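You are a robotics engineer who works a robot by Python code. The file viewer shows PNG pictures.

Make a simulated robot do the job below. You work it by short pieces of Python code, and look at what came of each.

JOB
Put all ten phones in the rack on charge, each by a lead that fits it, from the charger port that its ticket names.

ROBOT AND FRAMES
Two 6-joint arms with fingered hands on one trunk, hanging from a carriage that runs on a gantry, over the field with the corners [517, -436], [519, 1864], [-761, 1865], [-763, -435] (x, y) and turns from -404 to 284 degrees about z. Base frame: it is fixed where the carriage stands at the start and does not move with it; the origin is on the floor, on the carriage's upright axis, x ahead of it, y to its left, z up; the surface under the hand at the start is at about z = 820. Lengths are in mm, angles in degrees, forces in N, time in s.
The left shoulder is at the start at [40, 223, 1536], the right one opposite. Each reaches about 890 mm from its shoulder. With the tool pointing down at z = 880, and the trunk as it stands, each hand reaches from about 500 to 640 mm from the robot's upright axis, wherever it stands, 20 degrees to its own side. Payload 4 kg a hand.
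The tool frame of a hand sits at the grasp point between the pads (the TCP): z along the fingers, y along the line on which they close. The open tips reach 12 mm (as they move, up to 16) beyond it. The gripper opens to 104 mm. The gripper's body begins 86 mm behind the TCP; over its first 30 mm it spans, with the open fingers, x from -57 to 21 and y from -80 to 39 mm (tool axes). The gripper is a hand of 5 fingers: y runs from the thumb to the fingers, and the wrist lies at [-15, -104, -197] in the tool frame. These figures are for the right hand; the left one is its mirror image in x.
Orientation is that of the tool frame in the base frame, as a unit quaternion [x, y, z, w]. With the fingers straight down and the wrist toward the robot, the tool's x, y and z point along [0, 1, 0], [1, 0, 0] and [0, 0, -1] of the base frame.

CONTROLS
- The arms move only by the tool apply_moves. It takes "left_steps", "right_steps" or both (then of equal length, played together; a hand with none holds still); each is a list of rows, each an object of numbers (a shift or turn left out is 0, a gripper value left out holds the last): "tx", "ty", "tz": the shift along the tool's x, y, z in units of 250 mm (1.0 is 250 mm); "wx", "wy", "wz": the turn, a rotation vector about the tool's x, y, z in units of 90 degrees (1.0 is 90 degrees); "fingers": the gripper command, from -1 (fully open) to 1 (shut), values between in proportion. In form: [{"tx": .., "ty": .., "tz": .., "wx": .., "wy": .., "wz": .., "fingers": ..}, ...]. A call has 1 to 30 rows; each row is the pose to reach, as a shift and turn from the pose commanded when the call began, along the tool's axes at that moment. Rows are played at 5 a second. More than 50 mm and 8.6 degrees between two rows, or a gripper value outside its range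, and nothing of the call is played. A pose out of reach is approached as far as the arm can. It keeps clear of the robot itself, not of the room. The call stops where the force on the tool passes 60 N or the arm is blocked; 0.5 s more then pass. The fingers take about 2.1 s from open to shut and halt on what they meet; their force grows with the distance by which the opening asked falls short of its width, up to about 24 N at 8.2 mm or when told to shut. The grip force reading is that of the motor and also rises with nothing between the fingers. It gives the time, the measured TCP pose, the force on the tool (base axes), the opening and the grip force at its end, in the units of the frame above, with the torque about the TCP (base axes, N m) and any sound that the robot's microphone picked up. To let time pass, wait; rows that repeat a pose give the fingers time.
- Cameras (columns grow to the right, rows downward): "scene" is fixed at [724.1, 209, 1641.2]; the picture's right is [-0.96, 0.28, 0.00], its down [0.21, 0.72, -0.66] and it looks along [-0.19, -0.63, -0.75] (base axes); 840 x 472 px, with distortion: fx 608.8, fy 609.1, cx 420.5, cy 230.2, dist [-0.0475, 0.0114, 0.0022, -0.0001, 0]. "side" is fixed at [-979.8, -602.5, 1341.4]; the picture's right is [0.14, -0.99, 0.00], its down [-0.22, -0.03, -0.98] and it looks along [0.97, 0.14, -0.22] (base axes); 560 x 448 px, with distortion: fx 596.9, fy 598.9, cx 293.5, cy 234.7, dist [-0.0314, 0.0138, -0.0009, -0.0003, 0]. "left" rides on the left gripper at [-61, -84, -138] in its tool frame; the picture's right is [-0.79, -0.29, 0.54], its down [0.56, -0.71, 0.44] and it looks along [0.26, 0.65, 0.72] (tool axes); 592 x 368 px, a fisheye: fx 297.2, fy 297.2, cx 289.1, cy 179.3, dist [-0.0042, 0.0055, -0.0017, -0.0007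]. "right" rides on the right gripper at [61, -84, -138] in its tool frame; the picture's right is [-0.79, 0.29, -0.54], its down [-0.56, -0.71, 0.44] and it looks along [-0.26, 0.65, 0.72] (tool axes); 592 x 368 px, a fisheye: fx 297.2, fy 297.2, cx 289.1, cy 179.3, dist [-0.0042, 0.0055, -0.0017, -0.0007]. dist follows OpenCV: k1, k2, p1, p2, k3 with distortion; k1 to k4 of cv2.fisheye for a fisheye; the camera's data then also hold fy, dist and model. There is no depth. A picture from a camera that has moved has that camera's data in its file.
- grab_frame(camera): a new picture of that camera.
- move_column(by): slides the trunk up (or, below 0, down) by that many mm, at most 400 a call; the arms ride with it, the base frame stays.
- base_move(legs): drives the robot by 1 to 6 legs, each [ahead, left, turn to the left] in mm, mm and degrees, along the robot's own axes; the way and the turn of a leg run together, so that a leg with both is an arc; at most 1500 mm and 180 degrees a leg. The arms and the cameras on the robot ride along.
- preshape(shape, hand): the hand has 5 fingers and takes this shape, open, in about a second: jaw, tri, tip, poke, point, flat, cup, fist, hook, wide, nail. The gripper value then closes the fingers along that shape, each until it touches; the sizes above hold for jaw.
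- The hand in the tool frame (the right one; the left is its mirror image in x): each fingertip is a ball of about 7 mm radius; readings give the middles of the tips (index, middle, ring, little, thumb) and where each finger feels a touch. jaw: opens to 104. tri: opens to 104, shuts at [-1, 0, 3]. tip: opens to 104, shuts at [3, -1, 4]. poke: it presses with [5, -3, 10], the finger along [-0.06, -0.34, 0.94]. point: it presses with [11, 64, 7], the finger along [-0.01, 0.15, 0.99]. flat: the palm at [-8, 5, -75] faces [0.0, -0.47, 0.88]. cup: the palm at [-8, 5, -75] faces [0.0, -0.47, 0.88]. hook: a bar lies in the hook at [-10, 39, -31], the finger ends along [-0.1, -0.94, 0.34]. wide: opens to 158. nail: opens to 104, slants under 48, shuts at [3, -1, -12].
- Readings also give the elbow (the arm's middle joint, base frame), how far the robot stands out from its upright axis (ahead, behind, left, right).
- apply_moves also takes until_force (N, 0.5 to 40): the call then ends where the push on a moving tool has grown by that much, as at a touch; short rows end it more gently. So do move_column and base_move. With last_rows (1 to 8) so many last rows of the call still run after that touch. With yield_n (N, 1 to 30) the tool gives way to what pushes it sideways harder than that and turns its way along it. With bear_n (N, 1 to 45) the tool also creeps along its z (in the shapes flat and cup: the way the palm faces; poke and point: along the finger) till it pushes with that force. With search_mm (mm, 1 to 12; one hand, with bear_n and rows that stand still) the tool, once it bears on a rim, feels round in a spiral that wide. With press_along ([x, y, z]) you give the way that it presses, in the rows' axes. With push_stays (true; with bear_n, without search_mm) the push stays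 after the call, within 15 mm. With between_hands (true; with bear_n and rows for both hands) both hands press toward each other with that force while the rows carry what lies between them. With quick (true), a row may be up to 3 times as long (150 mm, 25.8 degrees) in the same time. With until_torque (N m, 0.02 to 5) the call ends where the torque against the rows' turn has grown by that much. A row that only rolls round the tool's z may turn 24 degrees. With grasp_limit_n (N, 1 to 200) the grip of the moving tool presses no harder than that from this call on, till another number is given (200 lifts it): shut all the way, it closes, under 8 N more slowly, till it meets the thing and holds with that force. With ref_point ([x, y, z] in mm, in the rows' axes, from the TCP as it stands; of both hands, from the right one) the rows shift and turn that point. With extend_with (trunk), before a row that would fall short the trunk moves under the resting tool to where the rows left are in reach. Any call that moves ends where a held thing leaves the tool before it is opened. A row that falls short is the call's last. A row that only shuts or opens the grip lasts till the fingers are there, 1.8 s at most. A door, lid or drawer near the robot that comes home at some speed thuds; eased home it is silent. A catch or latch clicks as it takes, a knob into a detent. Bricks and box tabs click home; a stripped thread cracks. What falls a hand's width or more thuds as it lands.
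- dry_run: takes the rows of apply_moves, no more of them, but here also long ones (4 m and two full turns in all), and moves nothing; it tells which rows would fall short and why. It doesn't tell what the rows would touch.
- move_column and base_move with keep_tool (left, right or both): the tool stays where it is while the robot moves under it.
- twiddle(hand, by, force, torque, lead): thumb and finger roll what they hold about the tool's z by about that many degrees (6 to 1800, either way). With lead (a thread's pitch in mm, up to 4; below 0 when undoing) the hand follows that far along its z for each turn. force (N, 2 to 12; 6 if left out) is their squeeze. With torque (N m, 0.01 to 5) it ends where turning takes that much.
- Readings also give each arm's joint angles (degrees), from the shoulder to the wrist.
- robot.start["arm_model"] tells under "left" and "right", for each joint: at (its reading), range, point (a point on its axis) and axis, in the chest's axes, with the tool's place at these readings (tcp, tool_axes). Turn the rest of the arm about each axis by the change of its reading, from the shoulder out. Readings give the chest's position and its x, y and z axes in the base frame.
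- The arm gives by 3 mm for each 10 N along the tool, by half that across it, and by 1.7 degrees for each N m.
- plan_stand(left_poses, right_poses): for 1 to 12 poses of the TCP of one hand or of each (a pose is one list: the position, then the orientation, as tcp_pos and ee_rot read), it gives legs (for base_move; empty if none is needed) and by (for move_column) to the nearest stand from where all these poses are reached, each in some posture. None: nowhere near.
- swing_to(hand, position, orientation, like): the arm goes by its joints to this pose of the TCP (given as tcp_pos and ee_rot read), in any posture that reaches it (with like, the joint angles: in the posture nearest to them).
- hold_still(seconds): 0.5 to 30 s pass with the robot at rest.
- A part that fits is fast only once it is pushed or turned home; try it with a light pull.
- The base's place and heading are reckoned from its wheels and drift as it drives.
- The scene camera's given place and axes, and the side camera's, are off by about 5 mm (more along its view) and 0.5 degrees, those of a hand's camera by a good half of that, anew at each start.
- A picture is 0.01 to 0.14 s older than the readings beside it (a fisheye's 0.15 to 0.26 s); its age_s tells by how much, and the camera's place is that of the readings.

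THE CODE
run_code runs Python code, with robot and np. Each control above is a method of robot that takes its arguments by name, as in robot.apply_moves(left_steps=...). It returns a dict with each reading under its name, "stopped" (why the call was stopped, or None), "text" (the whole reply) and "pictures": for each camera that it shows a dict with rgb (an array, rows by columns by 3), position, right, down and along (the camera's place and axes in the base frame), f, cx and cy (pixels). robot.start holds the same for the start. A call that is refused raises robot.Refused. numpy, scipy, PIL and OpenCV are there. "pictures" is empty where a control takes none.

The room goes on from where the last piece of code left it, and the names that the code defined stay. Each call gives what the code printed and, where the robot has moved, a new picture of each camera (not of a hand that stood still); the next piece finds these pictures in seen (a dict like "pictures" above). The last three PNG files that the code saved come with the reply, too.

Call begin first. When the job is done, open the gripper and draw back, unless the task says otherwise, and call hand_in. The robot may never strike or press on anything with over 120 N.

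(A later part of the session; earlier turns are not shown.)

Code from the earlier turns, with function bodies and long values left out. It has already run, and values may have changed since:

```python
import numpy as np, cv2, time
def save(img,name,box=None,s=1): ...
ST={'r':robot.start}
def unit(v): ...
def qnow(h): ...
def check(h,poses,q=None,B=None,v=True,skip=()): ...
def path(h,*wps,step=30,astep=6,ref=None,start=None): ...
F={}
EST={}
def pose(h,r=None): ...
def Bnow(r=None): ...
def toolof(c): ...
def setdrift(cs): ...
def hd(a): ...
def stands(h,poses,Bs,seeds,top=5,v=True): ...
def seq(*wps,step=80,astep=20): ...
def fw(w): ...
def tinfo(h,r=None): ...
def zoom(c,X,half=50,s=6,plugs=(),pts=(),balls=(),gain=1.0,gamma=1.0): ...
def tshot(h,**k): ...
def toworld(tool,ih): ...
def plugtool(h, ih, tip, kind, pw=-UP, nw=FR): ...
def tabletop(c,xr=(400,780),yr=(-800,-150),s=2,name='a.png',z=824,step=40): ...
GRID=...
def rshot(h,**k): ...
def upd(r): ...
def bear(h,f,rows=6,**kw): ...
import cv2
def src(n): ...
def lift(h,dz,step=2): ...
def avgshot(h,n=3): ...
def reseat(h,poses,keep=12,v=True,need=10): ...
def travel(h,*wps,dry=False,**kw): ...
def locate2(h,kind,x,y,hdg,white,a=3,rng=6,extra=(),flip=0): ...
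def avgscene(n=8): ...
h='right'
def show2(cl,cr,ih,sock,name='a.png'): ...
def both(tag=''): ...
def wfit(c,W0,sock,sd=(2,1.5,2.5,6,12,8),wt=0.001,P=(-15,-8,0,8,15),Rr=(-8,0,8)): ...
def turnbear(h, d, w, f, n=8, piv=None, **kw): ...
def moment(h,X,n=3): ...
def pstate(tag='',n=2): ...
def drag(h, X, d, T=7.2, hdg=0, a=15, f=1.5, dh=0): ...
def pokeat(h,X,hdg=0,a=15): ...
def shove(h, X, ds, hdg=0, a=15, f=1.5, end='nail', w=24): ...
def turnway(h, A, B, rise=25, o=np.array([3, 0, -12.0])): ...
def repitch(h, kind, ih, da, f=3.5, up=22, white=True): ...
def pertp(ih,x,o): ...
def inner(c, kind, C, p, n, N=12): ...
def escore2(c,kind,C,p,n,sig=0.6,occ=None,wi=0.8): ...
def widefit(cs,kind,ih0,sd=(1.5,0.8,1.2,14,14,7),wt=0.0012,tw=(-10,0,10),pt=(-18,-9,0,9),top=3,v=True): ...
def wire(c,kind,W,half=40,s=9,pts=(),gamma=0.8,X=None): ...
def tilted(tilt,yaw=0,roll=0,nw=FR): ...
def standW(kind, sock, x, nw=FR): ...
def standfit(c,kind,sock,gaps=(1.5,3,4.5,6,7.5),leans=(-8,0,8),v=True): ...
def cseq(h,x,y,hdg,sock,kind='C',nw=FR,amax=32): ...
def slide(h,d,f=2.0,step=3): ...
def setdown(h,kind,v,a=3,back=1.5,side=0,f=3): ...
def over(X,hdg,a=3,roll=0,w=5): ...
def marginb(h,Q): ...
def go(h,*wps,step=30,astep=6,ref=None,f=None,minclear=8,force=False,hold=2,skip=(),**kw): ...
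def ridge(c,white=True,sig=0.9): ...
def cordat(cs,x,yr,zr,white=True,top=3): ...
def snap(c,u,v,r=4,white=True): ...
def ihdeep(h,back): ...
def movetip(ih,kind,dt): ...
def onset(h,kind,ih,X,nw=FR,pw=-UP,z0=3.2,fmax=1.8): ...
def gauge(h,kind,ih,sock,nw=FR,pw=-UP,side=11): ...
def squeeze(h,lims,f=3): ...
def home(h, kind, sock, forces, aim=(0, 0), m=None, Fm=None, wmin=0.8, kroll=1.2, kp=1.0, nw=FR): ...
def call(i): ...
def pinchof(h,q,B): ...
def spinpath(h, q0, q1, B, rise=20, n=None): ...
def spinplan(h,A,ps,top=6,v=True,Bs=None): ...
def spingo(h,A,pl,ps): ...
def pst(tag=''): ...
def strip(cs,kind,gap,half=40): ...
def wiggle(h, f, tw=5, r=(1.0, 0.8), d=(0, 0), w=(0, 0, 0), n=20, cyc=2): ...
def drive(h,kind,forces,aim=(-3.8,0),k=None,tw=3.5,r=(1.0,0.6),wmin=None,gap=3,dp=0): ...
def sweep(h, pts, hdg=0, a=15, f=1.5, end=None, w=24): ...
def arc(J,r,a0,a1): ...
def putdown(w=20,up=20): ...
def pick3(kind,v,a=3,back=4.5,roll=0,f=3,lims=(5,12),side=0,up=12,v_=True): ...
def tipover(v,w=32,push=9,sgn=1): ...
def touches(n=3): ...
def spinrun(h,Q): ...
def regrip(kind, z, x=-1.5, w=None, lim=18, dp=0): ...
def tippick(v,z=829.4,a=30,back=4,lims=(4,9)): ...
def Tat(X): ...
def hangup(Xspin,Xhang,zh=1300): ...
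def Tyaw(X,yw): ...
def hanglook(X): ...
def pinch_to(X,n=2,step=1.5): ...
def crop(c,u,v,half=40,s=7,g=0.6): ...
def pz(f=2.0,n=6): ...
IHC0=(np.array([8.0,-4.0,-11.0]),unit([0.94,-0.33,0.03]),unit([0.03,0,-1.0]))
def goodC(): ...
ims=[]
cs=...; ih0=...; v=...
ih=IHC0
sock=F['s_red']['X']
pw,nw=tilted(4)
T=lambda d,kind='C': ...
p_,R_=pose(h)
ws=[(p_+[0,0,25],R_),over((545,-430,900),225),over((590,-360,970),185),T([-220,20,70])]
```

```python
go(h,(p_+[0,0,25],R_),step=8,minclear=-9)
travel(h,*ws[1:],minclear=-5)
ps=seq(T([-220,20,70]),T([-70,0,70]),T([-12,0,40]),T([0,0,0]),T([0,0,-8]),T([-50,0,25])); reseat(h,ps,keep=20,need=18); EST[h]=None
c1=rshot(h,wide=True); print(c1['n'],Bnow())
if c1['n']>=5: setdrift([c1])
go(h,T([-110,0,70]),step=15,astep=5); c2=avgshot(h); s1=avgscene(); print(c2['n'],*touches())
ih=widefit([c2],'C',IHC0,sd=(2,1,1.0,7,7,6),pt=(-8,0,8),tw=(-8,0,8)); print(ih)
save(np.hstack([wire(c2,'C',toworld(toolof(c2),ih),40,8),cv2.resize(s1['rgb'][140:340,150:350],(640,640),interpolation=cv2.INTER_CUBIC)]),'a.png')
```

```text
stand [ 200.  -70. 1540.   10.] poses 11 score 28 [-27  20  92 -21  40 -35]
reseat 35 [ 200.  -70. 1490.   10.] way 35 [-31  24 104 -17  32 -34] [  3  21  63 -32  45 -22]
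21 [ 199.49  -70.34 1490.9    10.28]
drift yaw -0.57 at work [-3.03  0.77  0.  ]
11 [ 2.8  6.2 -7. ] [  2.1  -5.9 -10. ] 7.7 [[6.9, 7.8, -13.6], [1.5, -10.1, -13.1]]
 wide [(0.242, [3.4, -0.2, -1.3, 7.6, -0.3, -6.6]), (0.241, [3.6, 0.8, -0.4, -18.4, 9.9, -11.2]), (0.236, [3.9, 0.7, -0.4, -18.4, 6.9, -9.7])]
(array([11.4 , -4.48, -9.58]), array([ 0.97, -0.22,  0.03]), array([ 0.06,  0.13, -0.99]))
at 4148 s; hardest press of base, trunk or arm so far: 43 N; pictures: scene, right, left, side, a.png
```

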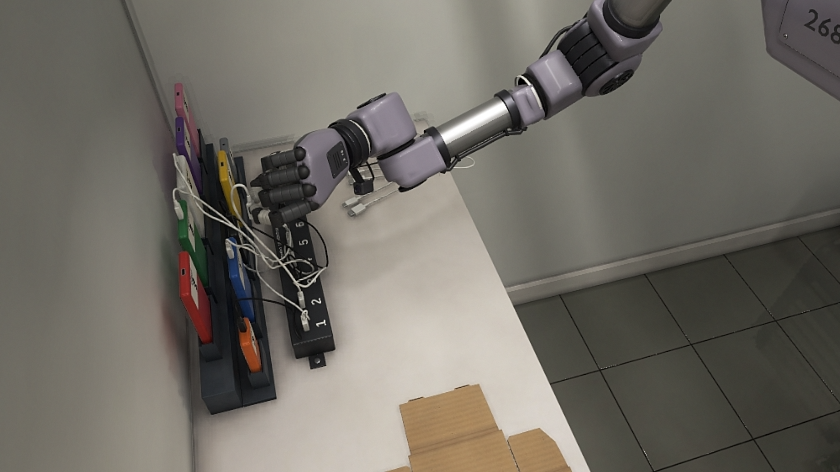

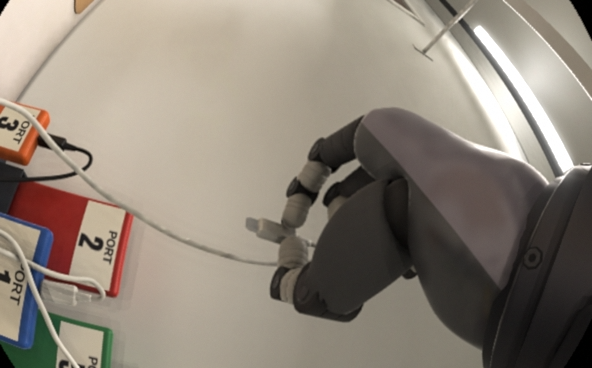

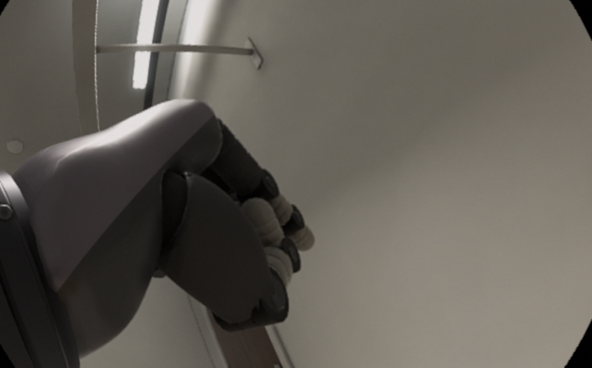

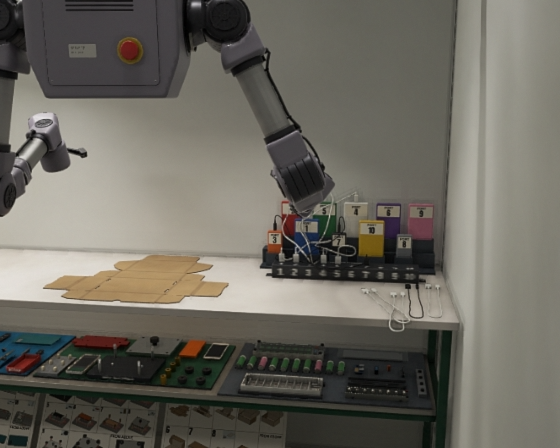

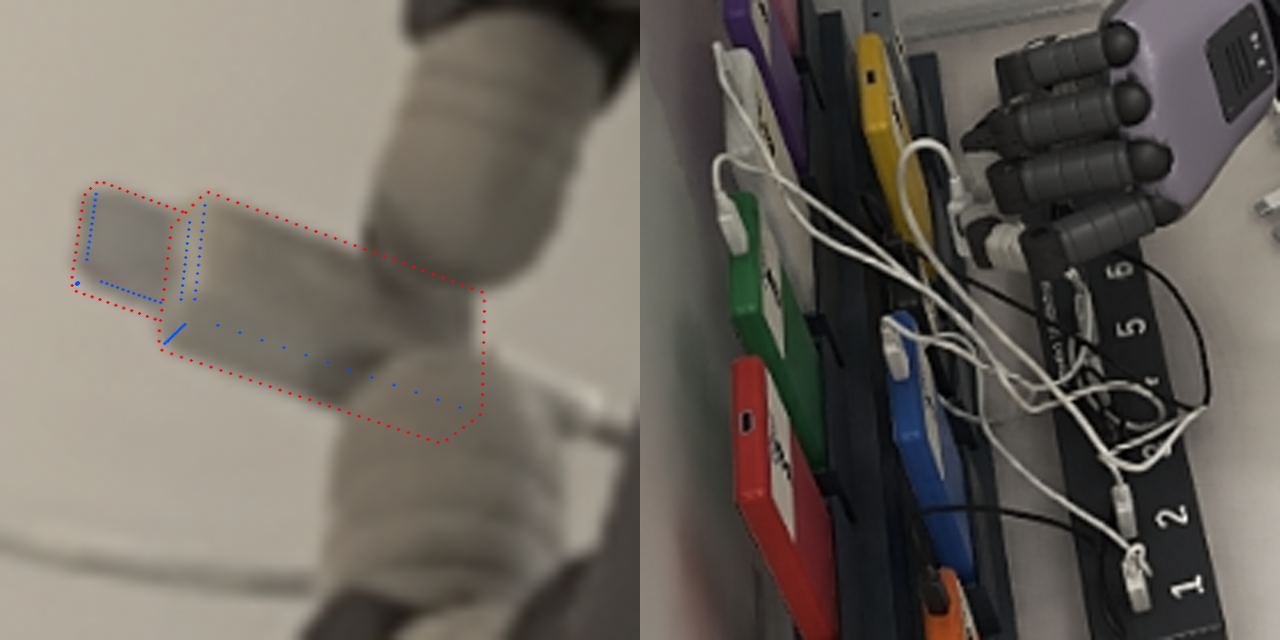

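```python
c2=avgshot(h,5)
ihs=[widefit([c2],'C',IHC0,sd=(4,1.5,2.5,30,9,9),pt=(-8,0,8),tw=tw_) for tw_ in ((15,25,35,45),(-45,-35,-25))]
for i_ in ihs: print(i_)
save(np.hstack([zoom(c2,toworld(toolof(c2),ih)[0],30,10,gamma=1.2,gain=1.3)]+[wire(c2,'C',toworld(toolof(c2),i_),30,10) for i_ in ihs]),'a.png'); print(*touches()); print(ST['r'][h+'_grip_force'])
```

```text
wide [(0.243, [3.0, 0.4, -1.0, 16.2, 5.0, -8.8]), (0.242, [3.3, 0.6, -0.4, 16.3, 5.0, -8.7]), (0.238, [3.7, 0.5, -0.7, 14.1, -2.4, -3.9])]
 wide [(0.242, [2.2, -0.4, -1.5, -34.5, 12.7, -4.7]), (0.241, [2.3, -0.5, -2.4, -35.4, 7.9, -5.3]), (0.238, [2.7, -0.2, -0.4, -34.1, 12.9, -3.2])]
(array([10.77, -4.72, -9.46]), array([ 0.97, -0.2 ,  0.14]), array([ 0.18,  0.25, -0.95]))
(array([10.26, -3.72, -8.63]), array([ 0.96, -0.19,  0.21]), array([ 0.06, -0.6 , -0.8 ]))
[ 3.2  6.2 -6.9] [ 1.6 -5.7 -9.5] 7.7 [[6.9, 7.8, -13.6], [1.7, -9.7, -13.4]]
12.2
at 4151 s; hardest press of base, trunk or arm so far: 43 N; pictures: scene, side, a.png
```

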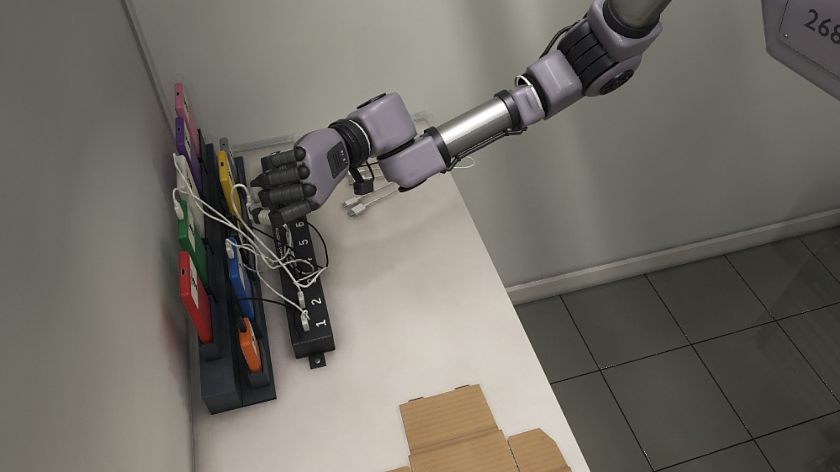

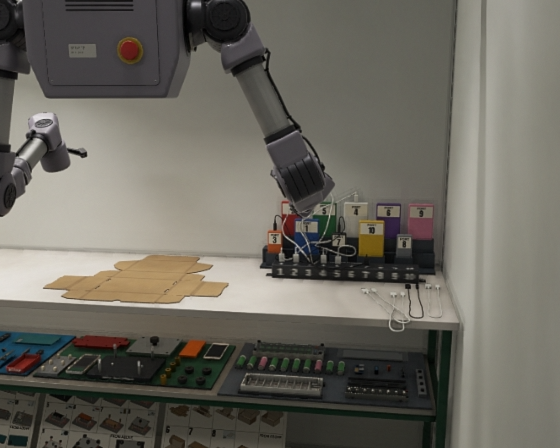

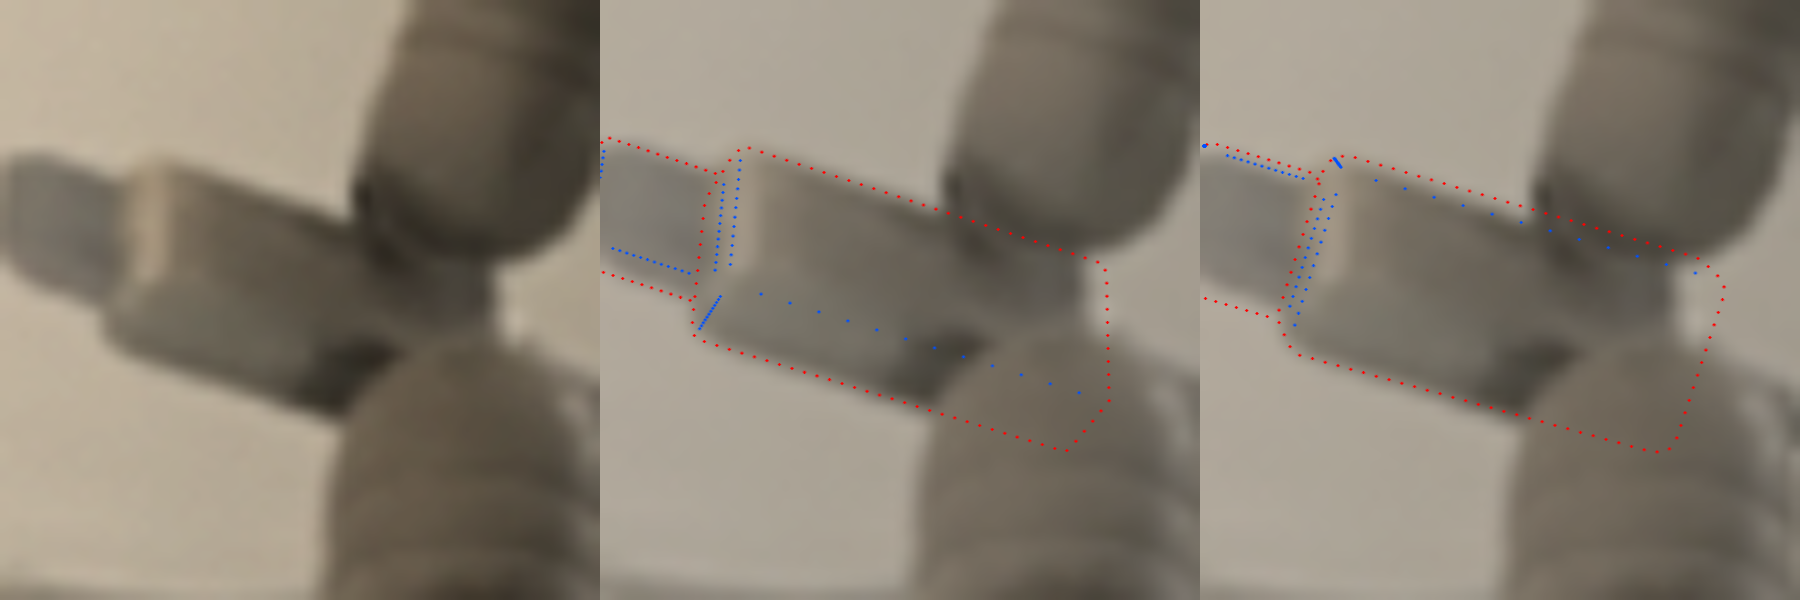

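```python
p_,R_=pose(h); ws=[(p_+[-90,15,0],R_),over((620,-345,940),175),over((600,-335,850),175),over((598,-335,835),175)]
o=check(h,path(h,*ws,step=20,astep=5))
if o['bad'] is None and o['margin']>3:
    go(h,*ws[:1],step=20,astep=5,minclear=-14,hold=0,grasp_limit_n=6); tinfo(h)
    go(h,*ws[1:],step=20,astep=6,minclear=-5); c_=tshot(h); print(np.round(c_['tips'])); s1=avgscene()
    save(np.hstack([zoom(c_,np.mean(c_['tips'],0),50,6,gamma=0.8),cv2.resize(s1['rgb'][140:390,170:420],(600,600),interpolation=cv2.INTER_CUBIC)]),'a.png')
```

```text
{'n': 29, 'bad': None, 'margin': 36, 'jump': 12, 'clear': (15.8, 'table', 10, 28), 'q': array([  -3.,   26.,    0.,   54., -104.,   57.,   80.])}
r w 8.3 g 5.9 F [-0.9, -0.6, 0.2] I [6.9, 7.8, -13.6] T [1.3, -10.2, -13.4] touch [[1.6, 5.3, -7.0], None, None, None, [1.2, -5.5, -10.6]] [] 
r w 6.5 g 5.9 F [-0.35, -0.01, 0.29] I [6.7, 9.5, -11.4] T [0.6, -9.6, -14.3] touch [[3.0, 6.2, -4.7], None, None, None, [3.4, -4.7, -7.8]] [] 
[[ 598. -323.  836.]
 [ 596. -343.  839.]]
at 4158 s; hardest press of base, trunk or arm so far: 43 N; pictures: scene, right, side, a.png
```

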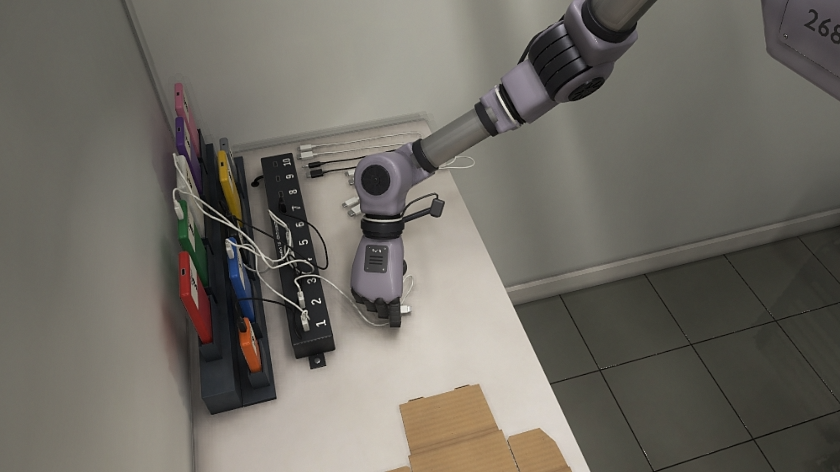

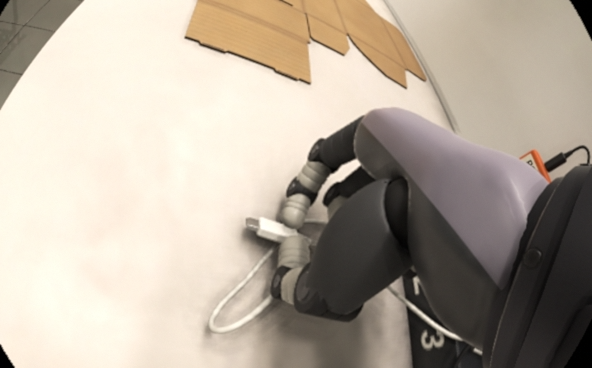

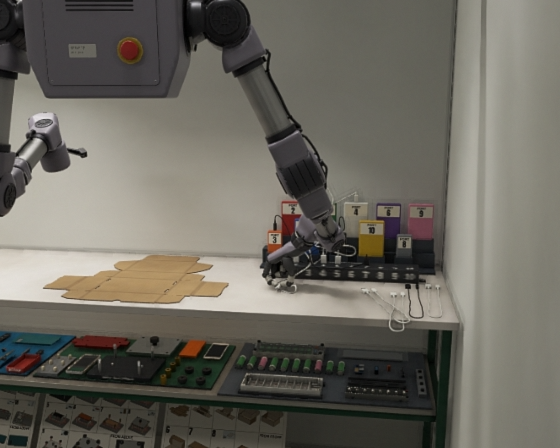

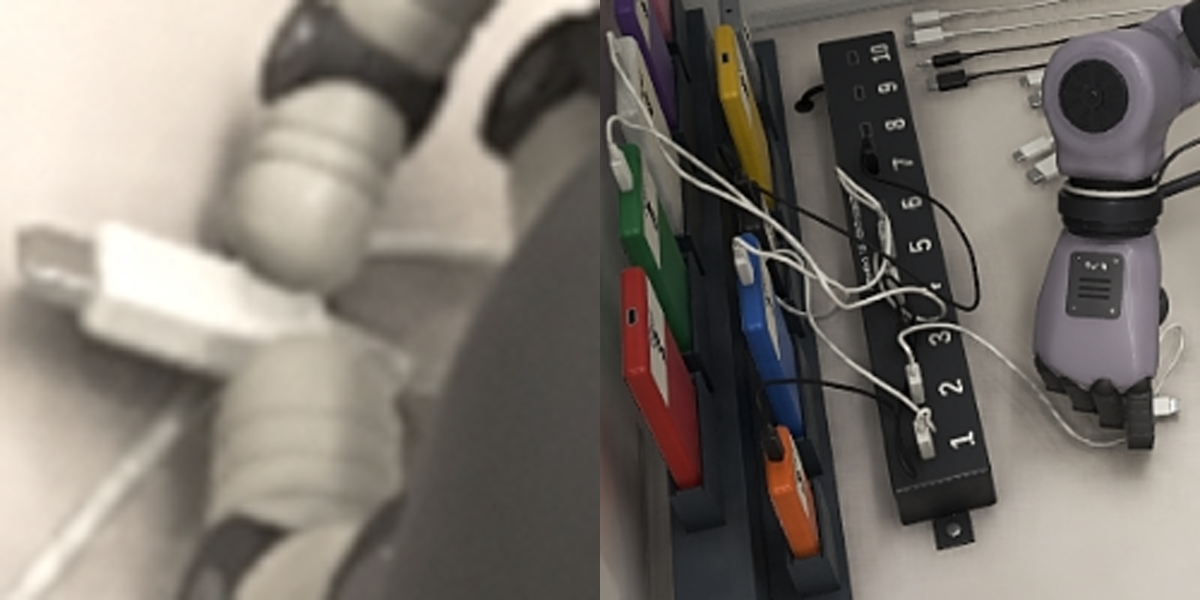

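```python
go(h,over((575,-338,842),178),over((535,-342,840),180),step=12,minclear=-5); c1=tshot(h)
X=putdown(); v,c_=locate2(h,'C',X[0]-7,X[1],185,True,rng=7); s1=avgscene()
save(np.hstack([zoom(c1,np.mean(c1['tips'],0),50,5,gamma=1.2),wire(c_,'C',c_['W'][1:],50,5,gamma=1.2),cv2.resize(s1['rgb'][220:390,310:480],(500,500),interpolation=cv2.INTER_CUBIC)]),'a.png')
```

```text
r w 6.4 g 6.0 F [0.25, 0.08, -0.15] I [6.7, 9.5, -11.4] T [0.6, -9.6, -14.3] touch [[3.0, 5.6, -5.6], None, None, None, [2.4, -5.4, -8.4]] [] 
flat [ 532.97 -347.91  222.18] 0.094 n 0
at 4171 s; hardest press of base, trunk or arm so far: 43 N; pictures: scene, right, side, a.png
```

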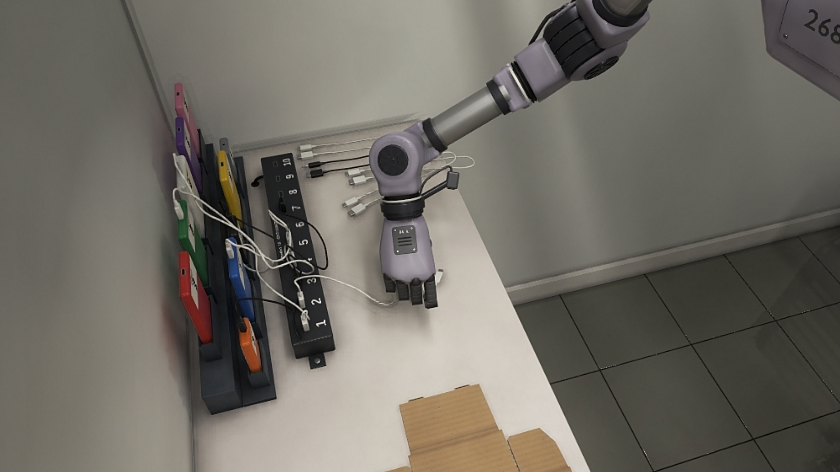

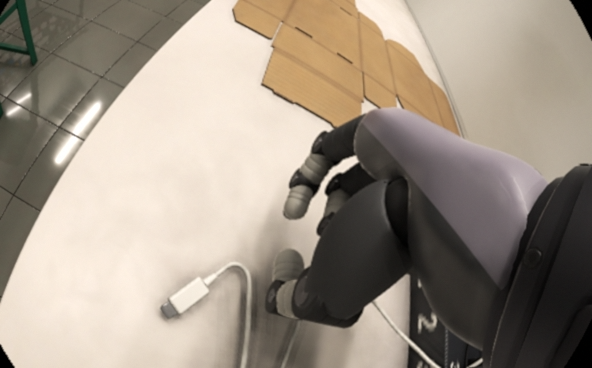

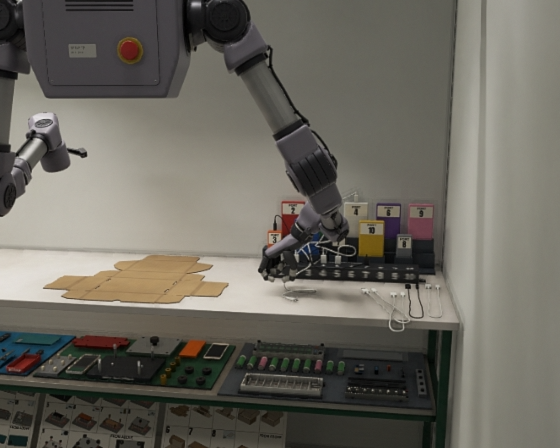

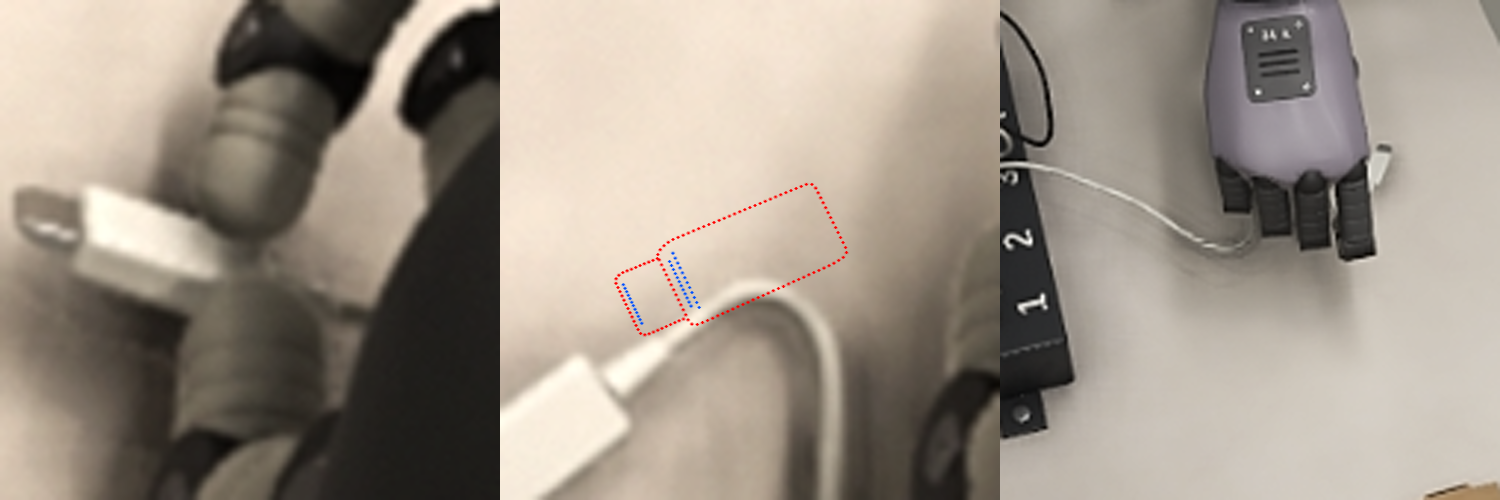

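```python
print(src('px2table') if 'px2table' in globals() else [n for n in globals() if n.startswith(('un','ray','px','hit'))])
c_=rshot(h); tabletop(c_,xr=(460,620),yr=(-470,-290),s=4,step=20)
```

```text
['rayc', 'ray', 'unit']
at 4172 s; hardest press of base, trunk or arm so far: 43 N; pictures: scene, side, a.png
```

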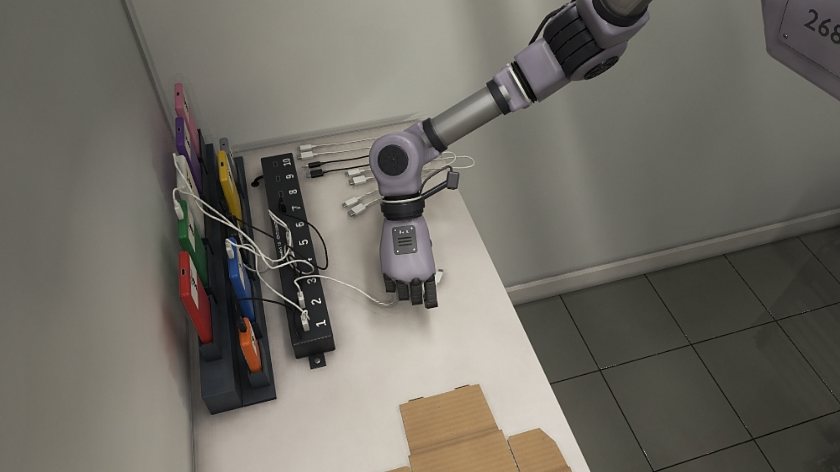

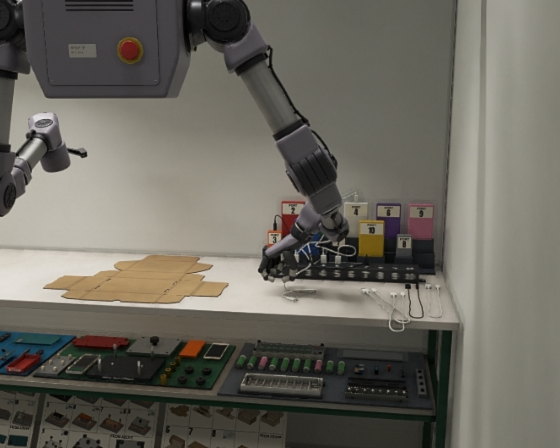

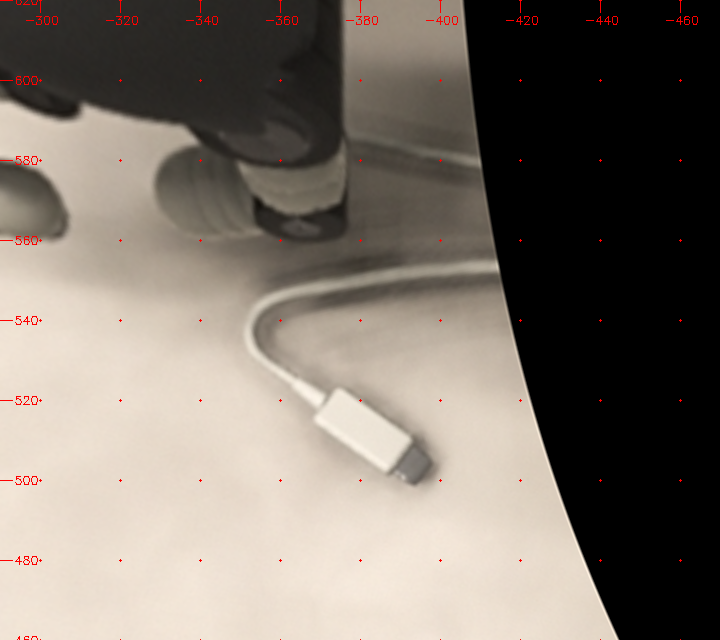

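```python
ih=IHC0
ps=seq(over((525,-360,880),233),over((512,-381,828),233),over((540,-370,900),215),over((600,-345,980),185),T([-200,20,70]),T([-70,0,70]),T([-12,0,40]),T([0,0,0]),T([0,0,-8]),T([-50,0,25]))
stands(h,ps,Bnow()[None],[qnow(h)]); print('grid'); out=stands(h,ps,GRID[h],[qnow(h)])
```

```text
24 [ 199.94  -65.89 1490.9     9.76] margin 24 clear 168 q5 20 [  -3   30   65 -121   91   47] [  4  21  62 -32  46 -22]
grid
24 [ 200.  -20. 1490.   10.] margin 24 clear 161 q5 19 [  -3   35   60 -117   91   42] [  4  25  58 -28  50 -22]
24 [ 200.  -70. 1490.   10.] margin 24 clear 165 q5 19 [  -3   30   65 -121   91   48] [  3  21  63 -32  45 -22]
23 [ 200. -120. 1490.   10.] margin 23 clear 146 q5 21 [  -3   25   69 -125   92   52] [  3  15  66 -37  41 -22]
20 [ 200. -170. 1540.   20.] margin 20 clear 117 q5 14 [  -8   24   64 -121   80   53] [ -3  15  65 -19  40 -39]
20 [ 200.  -70. 1540.   20.] margin 22 clear 158 q5 13 [ -11   33   56 -110   79   42] [ -5  25  59 -12  49 -36]
at 4172 s; hardest press of base, trunk or arm so far: 43 N; pictures: none, as the robot has not moved
```

```python
go(h,over((530,-357,875),233),minclear=-2); v,c_=locate2(h,'C',512,-381,233,True,rng=5); ims=[wire(c_,'C',c_['W'][1:],35,5)]
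ih0,cs=pick3('C',v,roll=0,f=8,back=3.5); ims.append(zoom(cs[-1],np.mean(cs[-1]['tips'],0)+6*hd(v[2]),35,5,gamma=1.2)); goodC()
save(np.hstack(ims),'a.png')
```

```text
flat [ 510.96 -379.81  235.21] 0.367 n 0
roll 0 f 8 down True True | [  5.    5.1 -12.2] [  1.1  -8.1 -11.8] 9.0 [[7.5, 9.4, -12.7], [-0.2, -12.2, -13.2]]
  grip [  5.3   5.1 -12. ] [  0.9  -8.  -12.1] 9.0
at 4191 s; hardest press of base, trunk or arm so far: 43 N; pictures: scene, right, side, a.png
```

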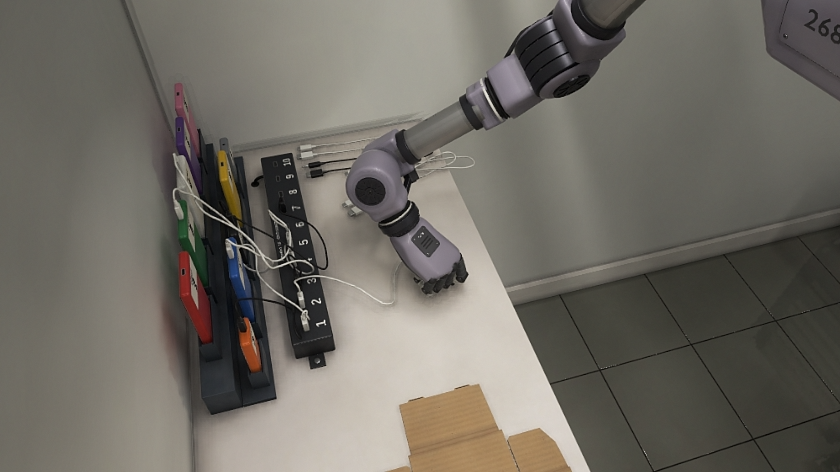

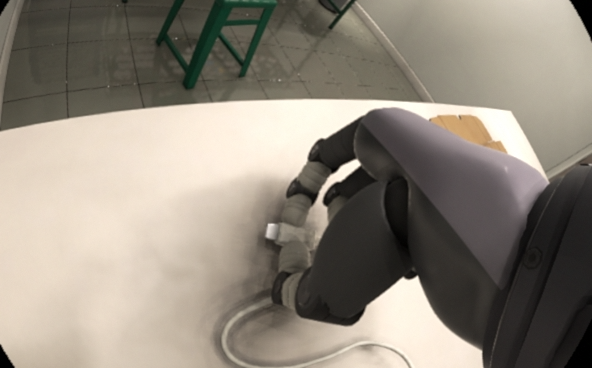

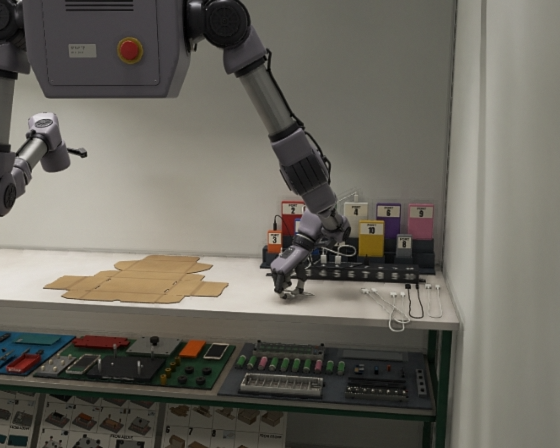

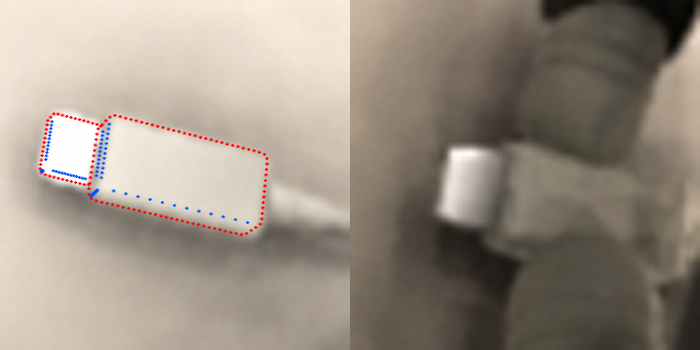

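```python
print(ih0); IH1=(np.array([3.0,-2.0,-11.0]),unit([0.95,-0.30,0.03]),unit([0.03,0,-1.0])); ih=IH1
p_,R_=pose(h)
go(h,(p_+[0,0,25],R_),over((540,-370,900),215),over((600,-345,980),185),T([-200,20,70]),T([-110,0,70]),step=25,astep=6,minclear=-5); c1=rshot(h,wide=True); print(c1['n'])
go(h,T([-60,0,65]),T([-12,0,40]),step=15,astep=5); c2=avgshot(h); s1=avgscene(); print(c2['n'],*touches(2))
ih=widefit([c2],'C',IH1,sd=(3,1,1.5,10,7,7),pt=(-8,0,8),tw=(-10,0,10)); print(ih)
save(np.hstack([wire(c2,'C',toworld(toolof(c2),ih),40,8),zoom(c2,toworld(toolof(c2),ih)[0],40,8,gamma=1.2,gain=1.3),cv2.resize(s1['rgb'][140:340,150:350],(640,640),interpolation=cv2.INTER_CUBIC)]),'a.png')
```

```text
(array([-0.56,  0.16, -9.74]), array([ 0.96, -0.27,  0.05]), array([ 0.05, -0.02, -1.  ]))
14
7 [ 3.5  2.  -7.9] [ 2.2 -9.3 -5.4] 2.4 [[6.4, 6.0, -11.3], [-0.7, -12.7, -11.6]]
 wide [(0.218, [-0.6, 1.8, -1.4, -0.2, 3.0, 9.3]), (0.218, [-0.1, 2.0, -0.4, 0.6, 2.0, 10.4]), (0.122, [-1.3, -1.1, 0.1, 0.4, -6.4, -5.9])]
(array([ 1.84, -3.47, -9.64]), array([ 0.89, -0.45,  0.08]), array([ 0.08, -0.02, -1.  ]))
at 4203 s; hardest press of base, trunk or arm so far: 43 N; pictures: scene, right, side, a.png
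```

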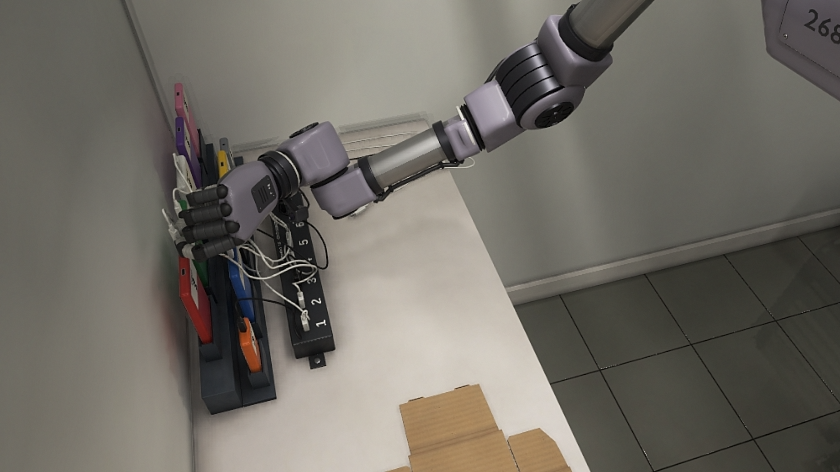

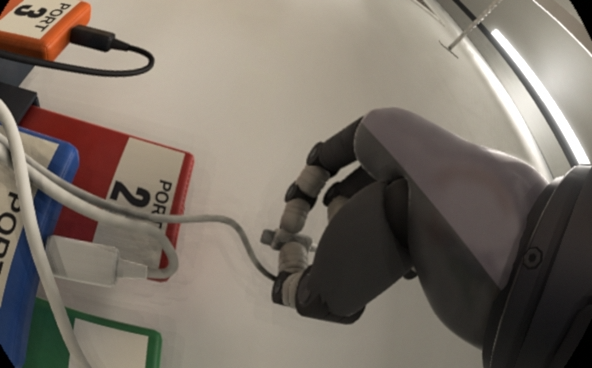

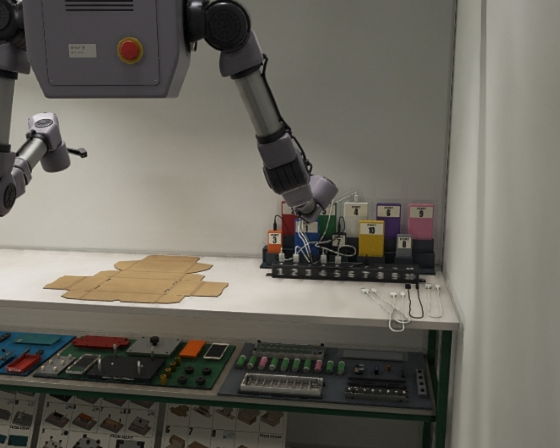

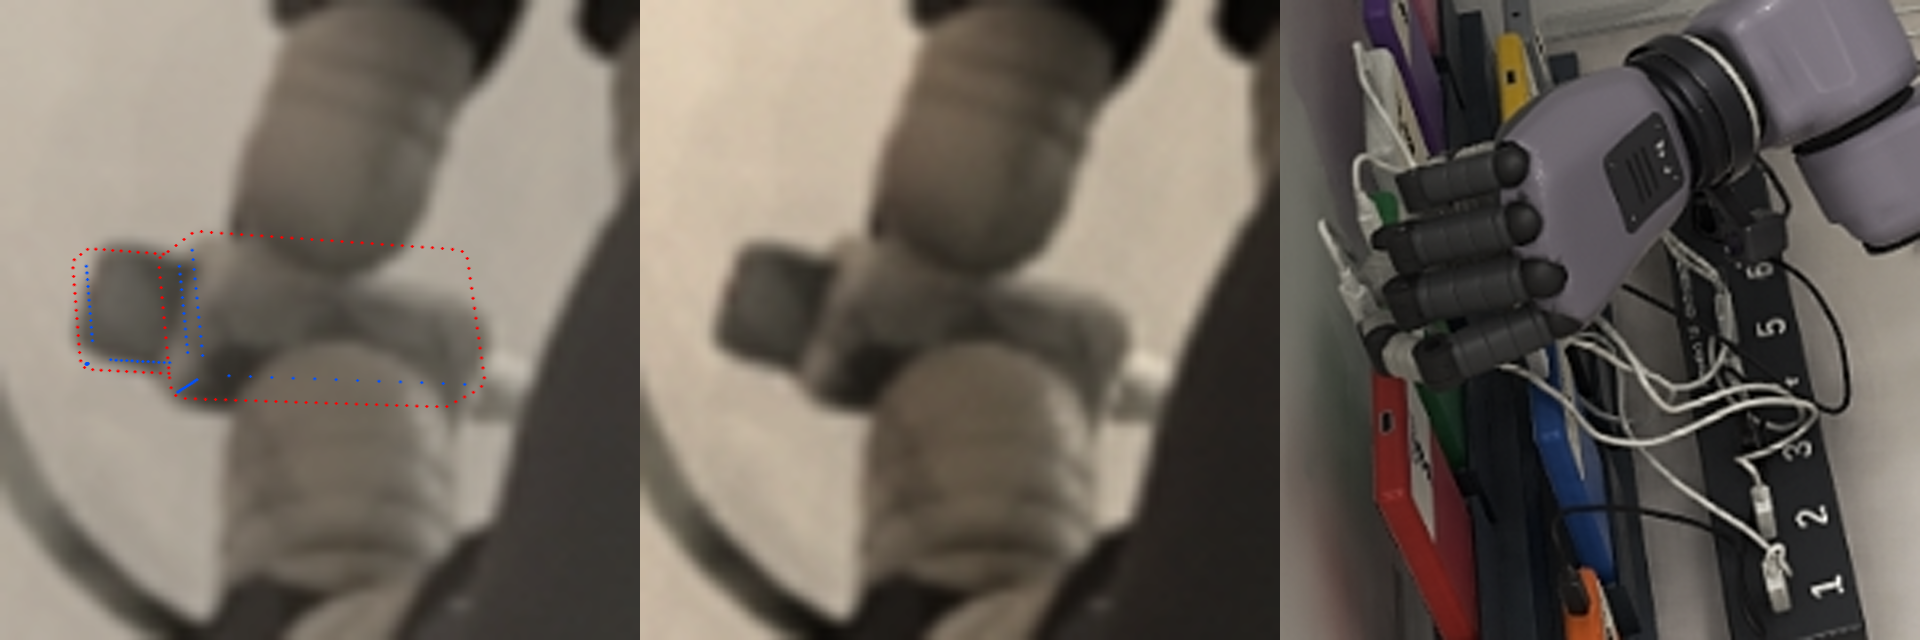

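```python
p_,R_=pose(h); ws=[(p_+[-40,0,12],R_),(p_+[-170,15,25],R_),over((620,-350,960),180),over((590,-400,870),200),over((555,-440,842),215)]
o=check(h,path(h,*ws,step=20,astep=5))
if o['bad'] is None and o['margin']>3:
    go(h,*ws[:2],step=20,astep=5,minclear=-14,hold=0,grasp_limit_n=7); tinfo(h)
    go(h,*ws[2:],step=20,astep=6,minclear=-5); c_=tshot(h); print(np.round(c_['tips'])); s1=avgscene()
    save(np.hstack([zoom(c_,np.mean(c_['tips'],0),50,6,gamma=0.8),cv2.resize(s1['rgb'][140:390,270:520],(600,600),interpolation=cv2.INTER_CUBIC)]),'a.png')
```

```text
{'n': 38, 'bad': None, 'margin': 34, 'jump': 12, 'clear': (22.8, 'table', 10, 37), 'q': array([   6.,   34.,    0.,   36., -111.,   81.,   40.])}
r w 1.2 g 7.2 F [0.9, 0.0, 0.4] I [6.4, 6.0, -11.3] T [-1.6, -12.3, -10.8] touch [[3.8, 1.5, -7.5], None, None, None, [1.3, -9.7, -4.9]] [] 
r w 1.3 g 6.7 F [0.17, 0.05, -0.39] I [6.4, 6.0, -11.3] T [-1.6, -12.3, -10.8] touch [[3.8, 2.0, -7.1], None, None, None, [1.9, -9.1, -3.9]] [] 
[[ 553. -435.  843.]
 [ 566. -450.  842.]]
at 4211 s; hardest press of base, trunk or arm so far: 43 N; pictures: scene, right, side, a.png
```

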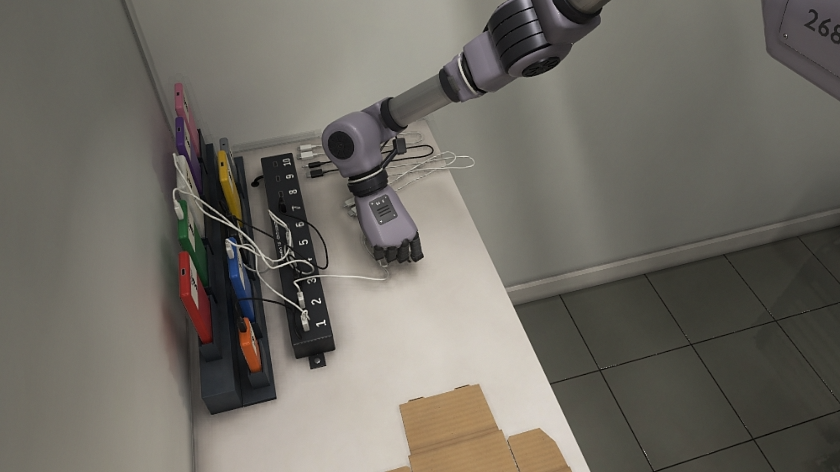

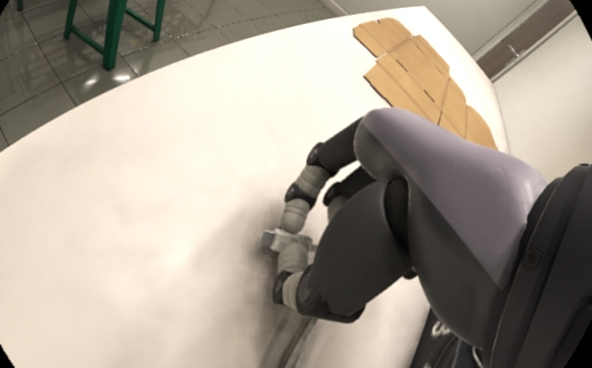

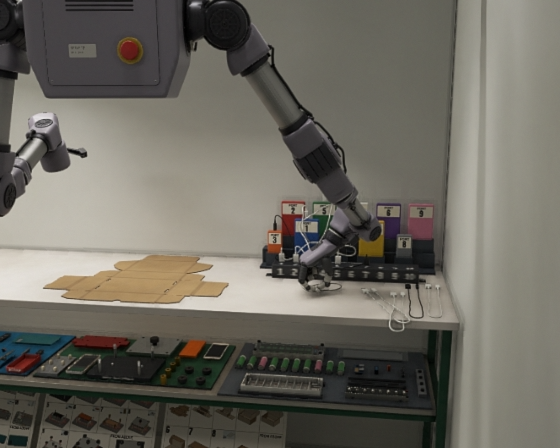

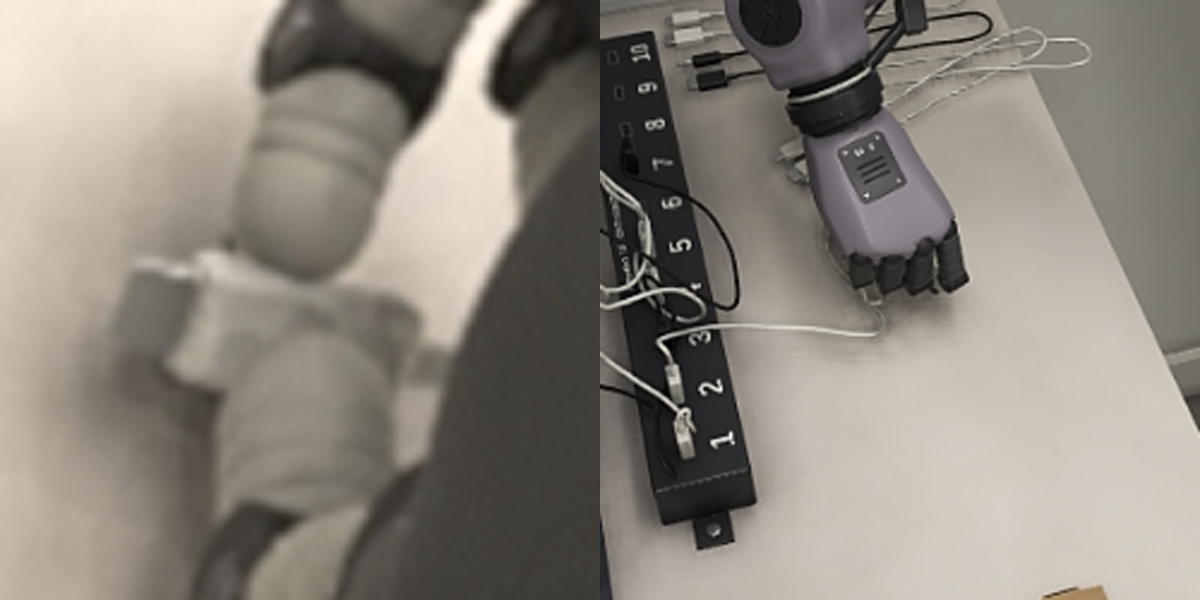

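```python
go(h,over((535,-460,838),222,roll=15),step=10,minclear=-5); bear(h,1.2,10); c1=rshot(h); print(np.round(c1['tips'],1).tolist(),ST['r'][h+'_touch'])
if np.mean(c1['tips'],0)[2]<835.5:
    upd(robot.apply_moves(**{h+'_steps':[{'fingers':fw(12)}]*3})); bear(h,1.0,4); upd(robot.apply_moves(**{h+'_steps':[{'fingers':fw(20)}]*3})); EST[h]=None; lift(h,22,4)
    go(h,over((565,-440,880),222),minclear=-2); c_=rshot(h); tabletop(c_,xr=(470,660),yr=(-640,-380),s=4,step=20)
```

```text
[[533.0, -455.9, 830.5], [547.3, -469.1, 835.0]] [[4.0, 2.1, -7.2], None, None, None, [2.7, -9.1, -3.6]]
at 4223 s; hardest press of base, trunk or arm so far: 43 N; pictures: scene, right, side, a.png
```

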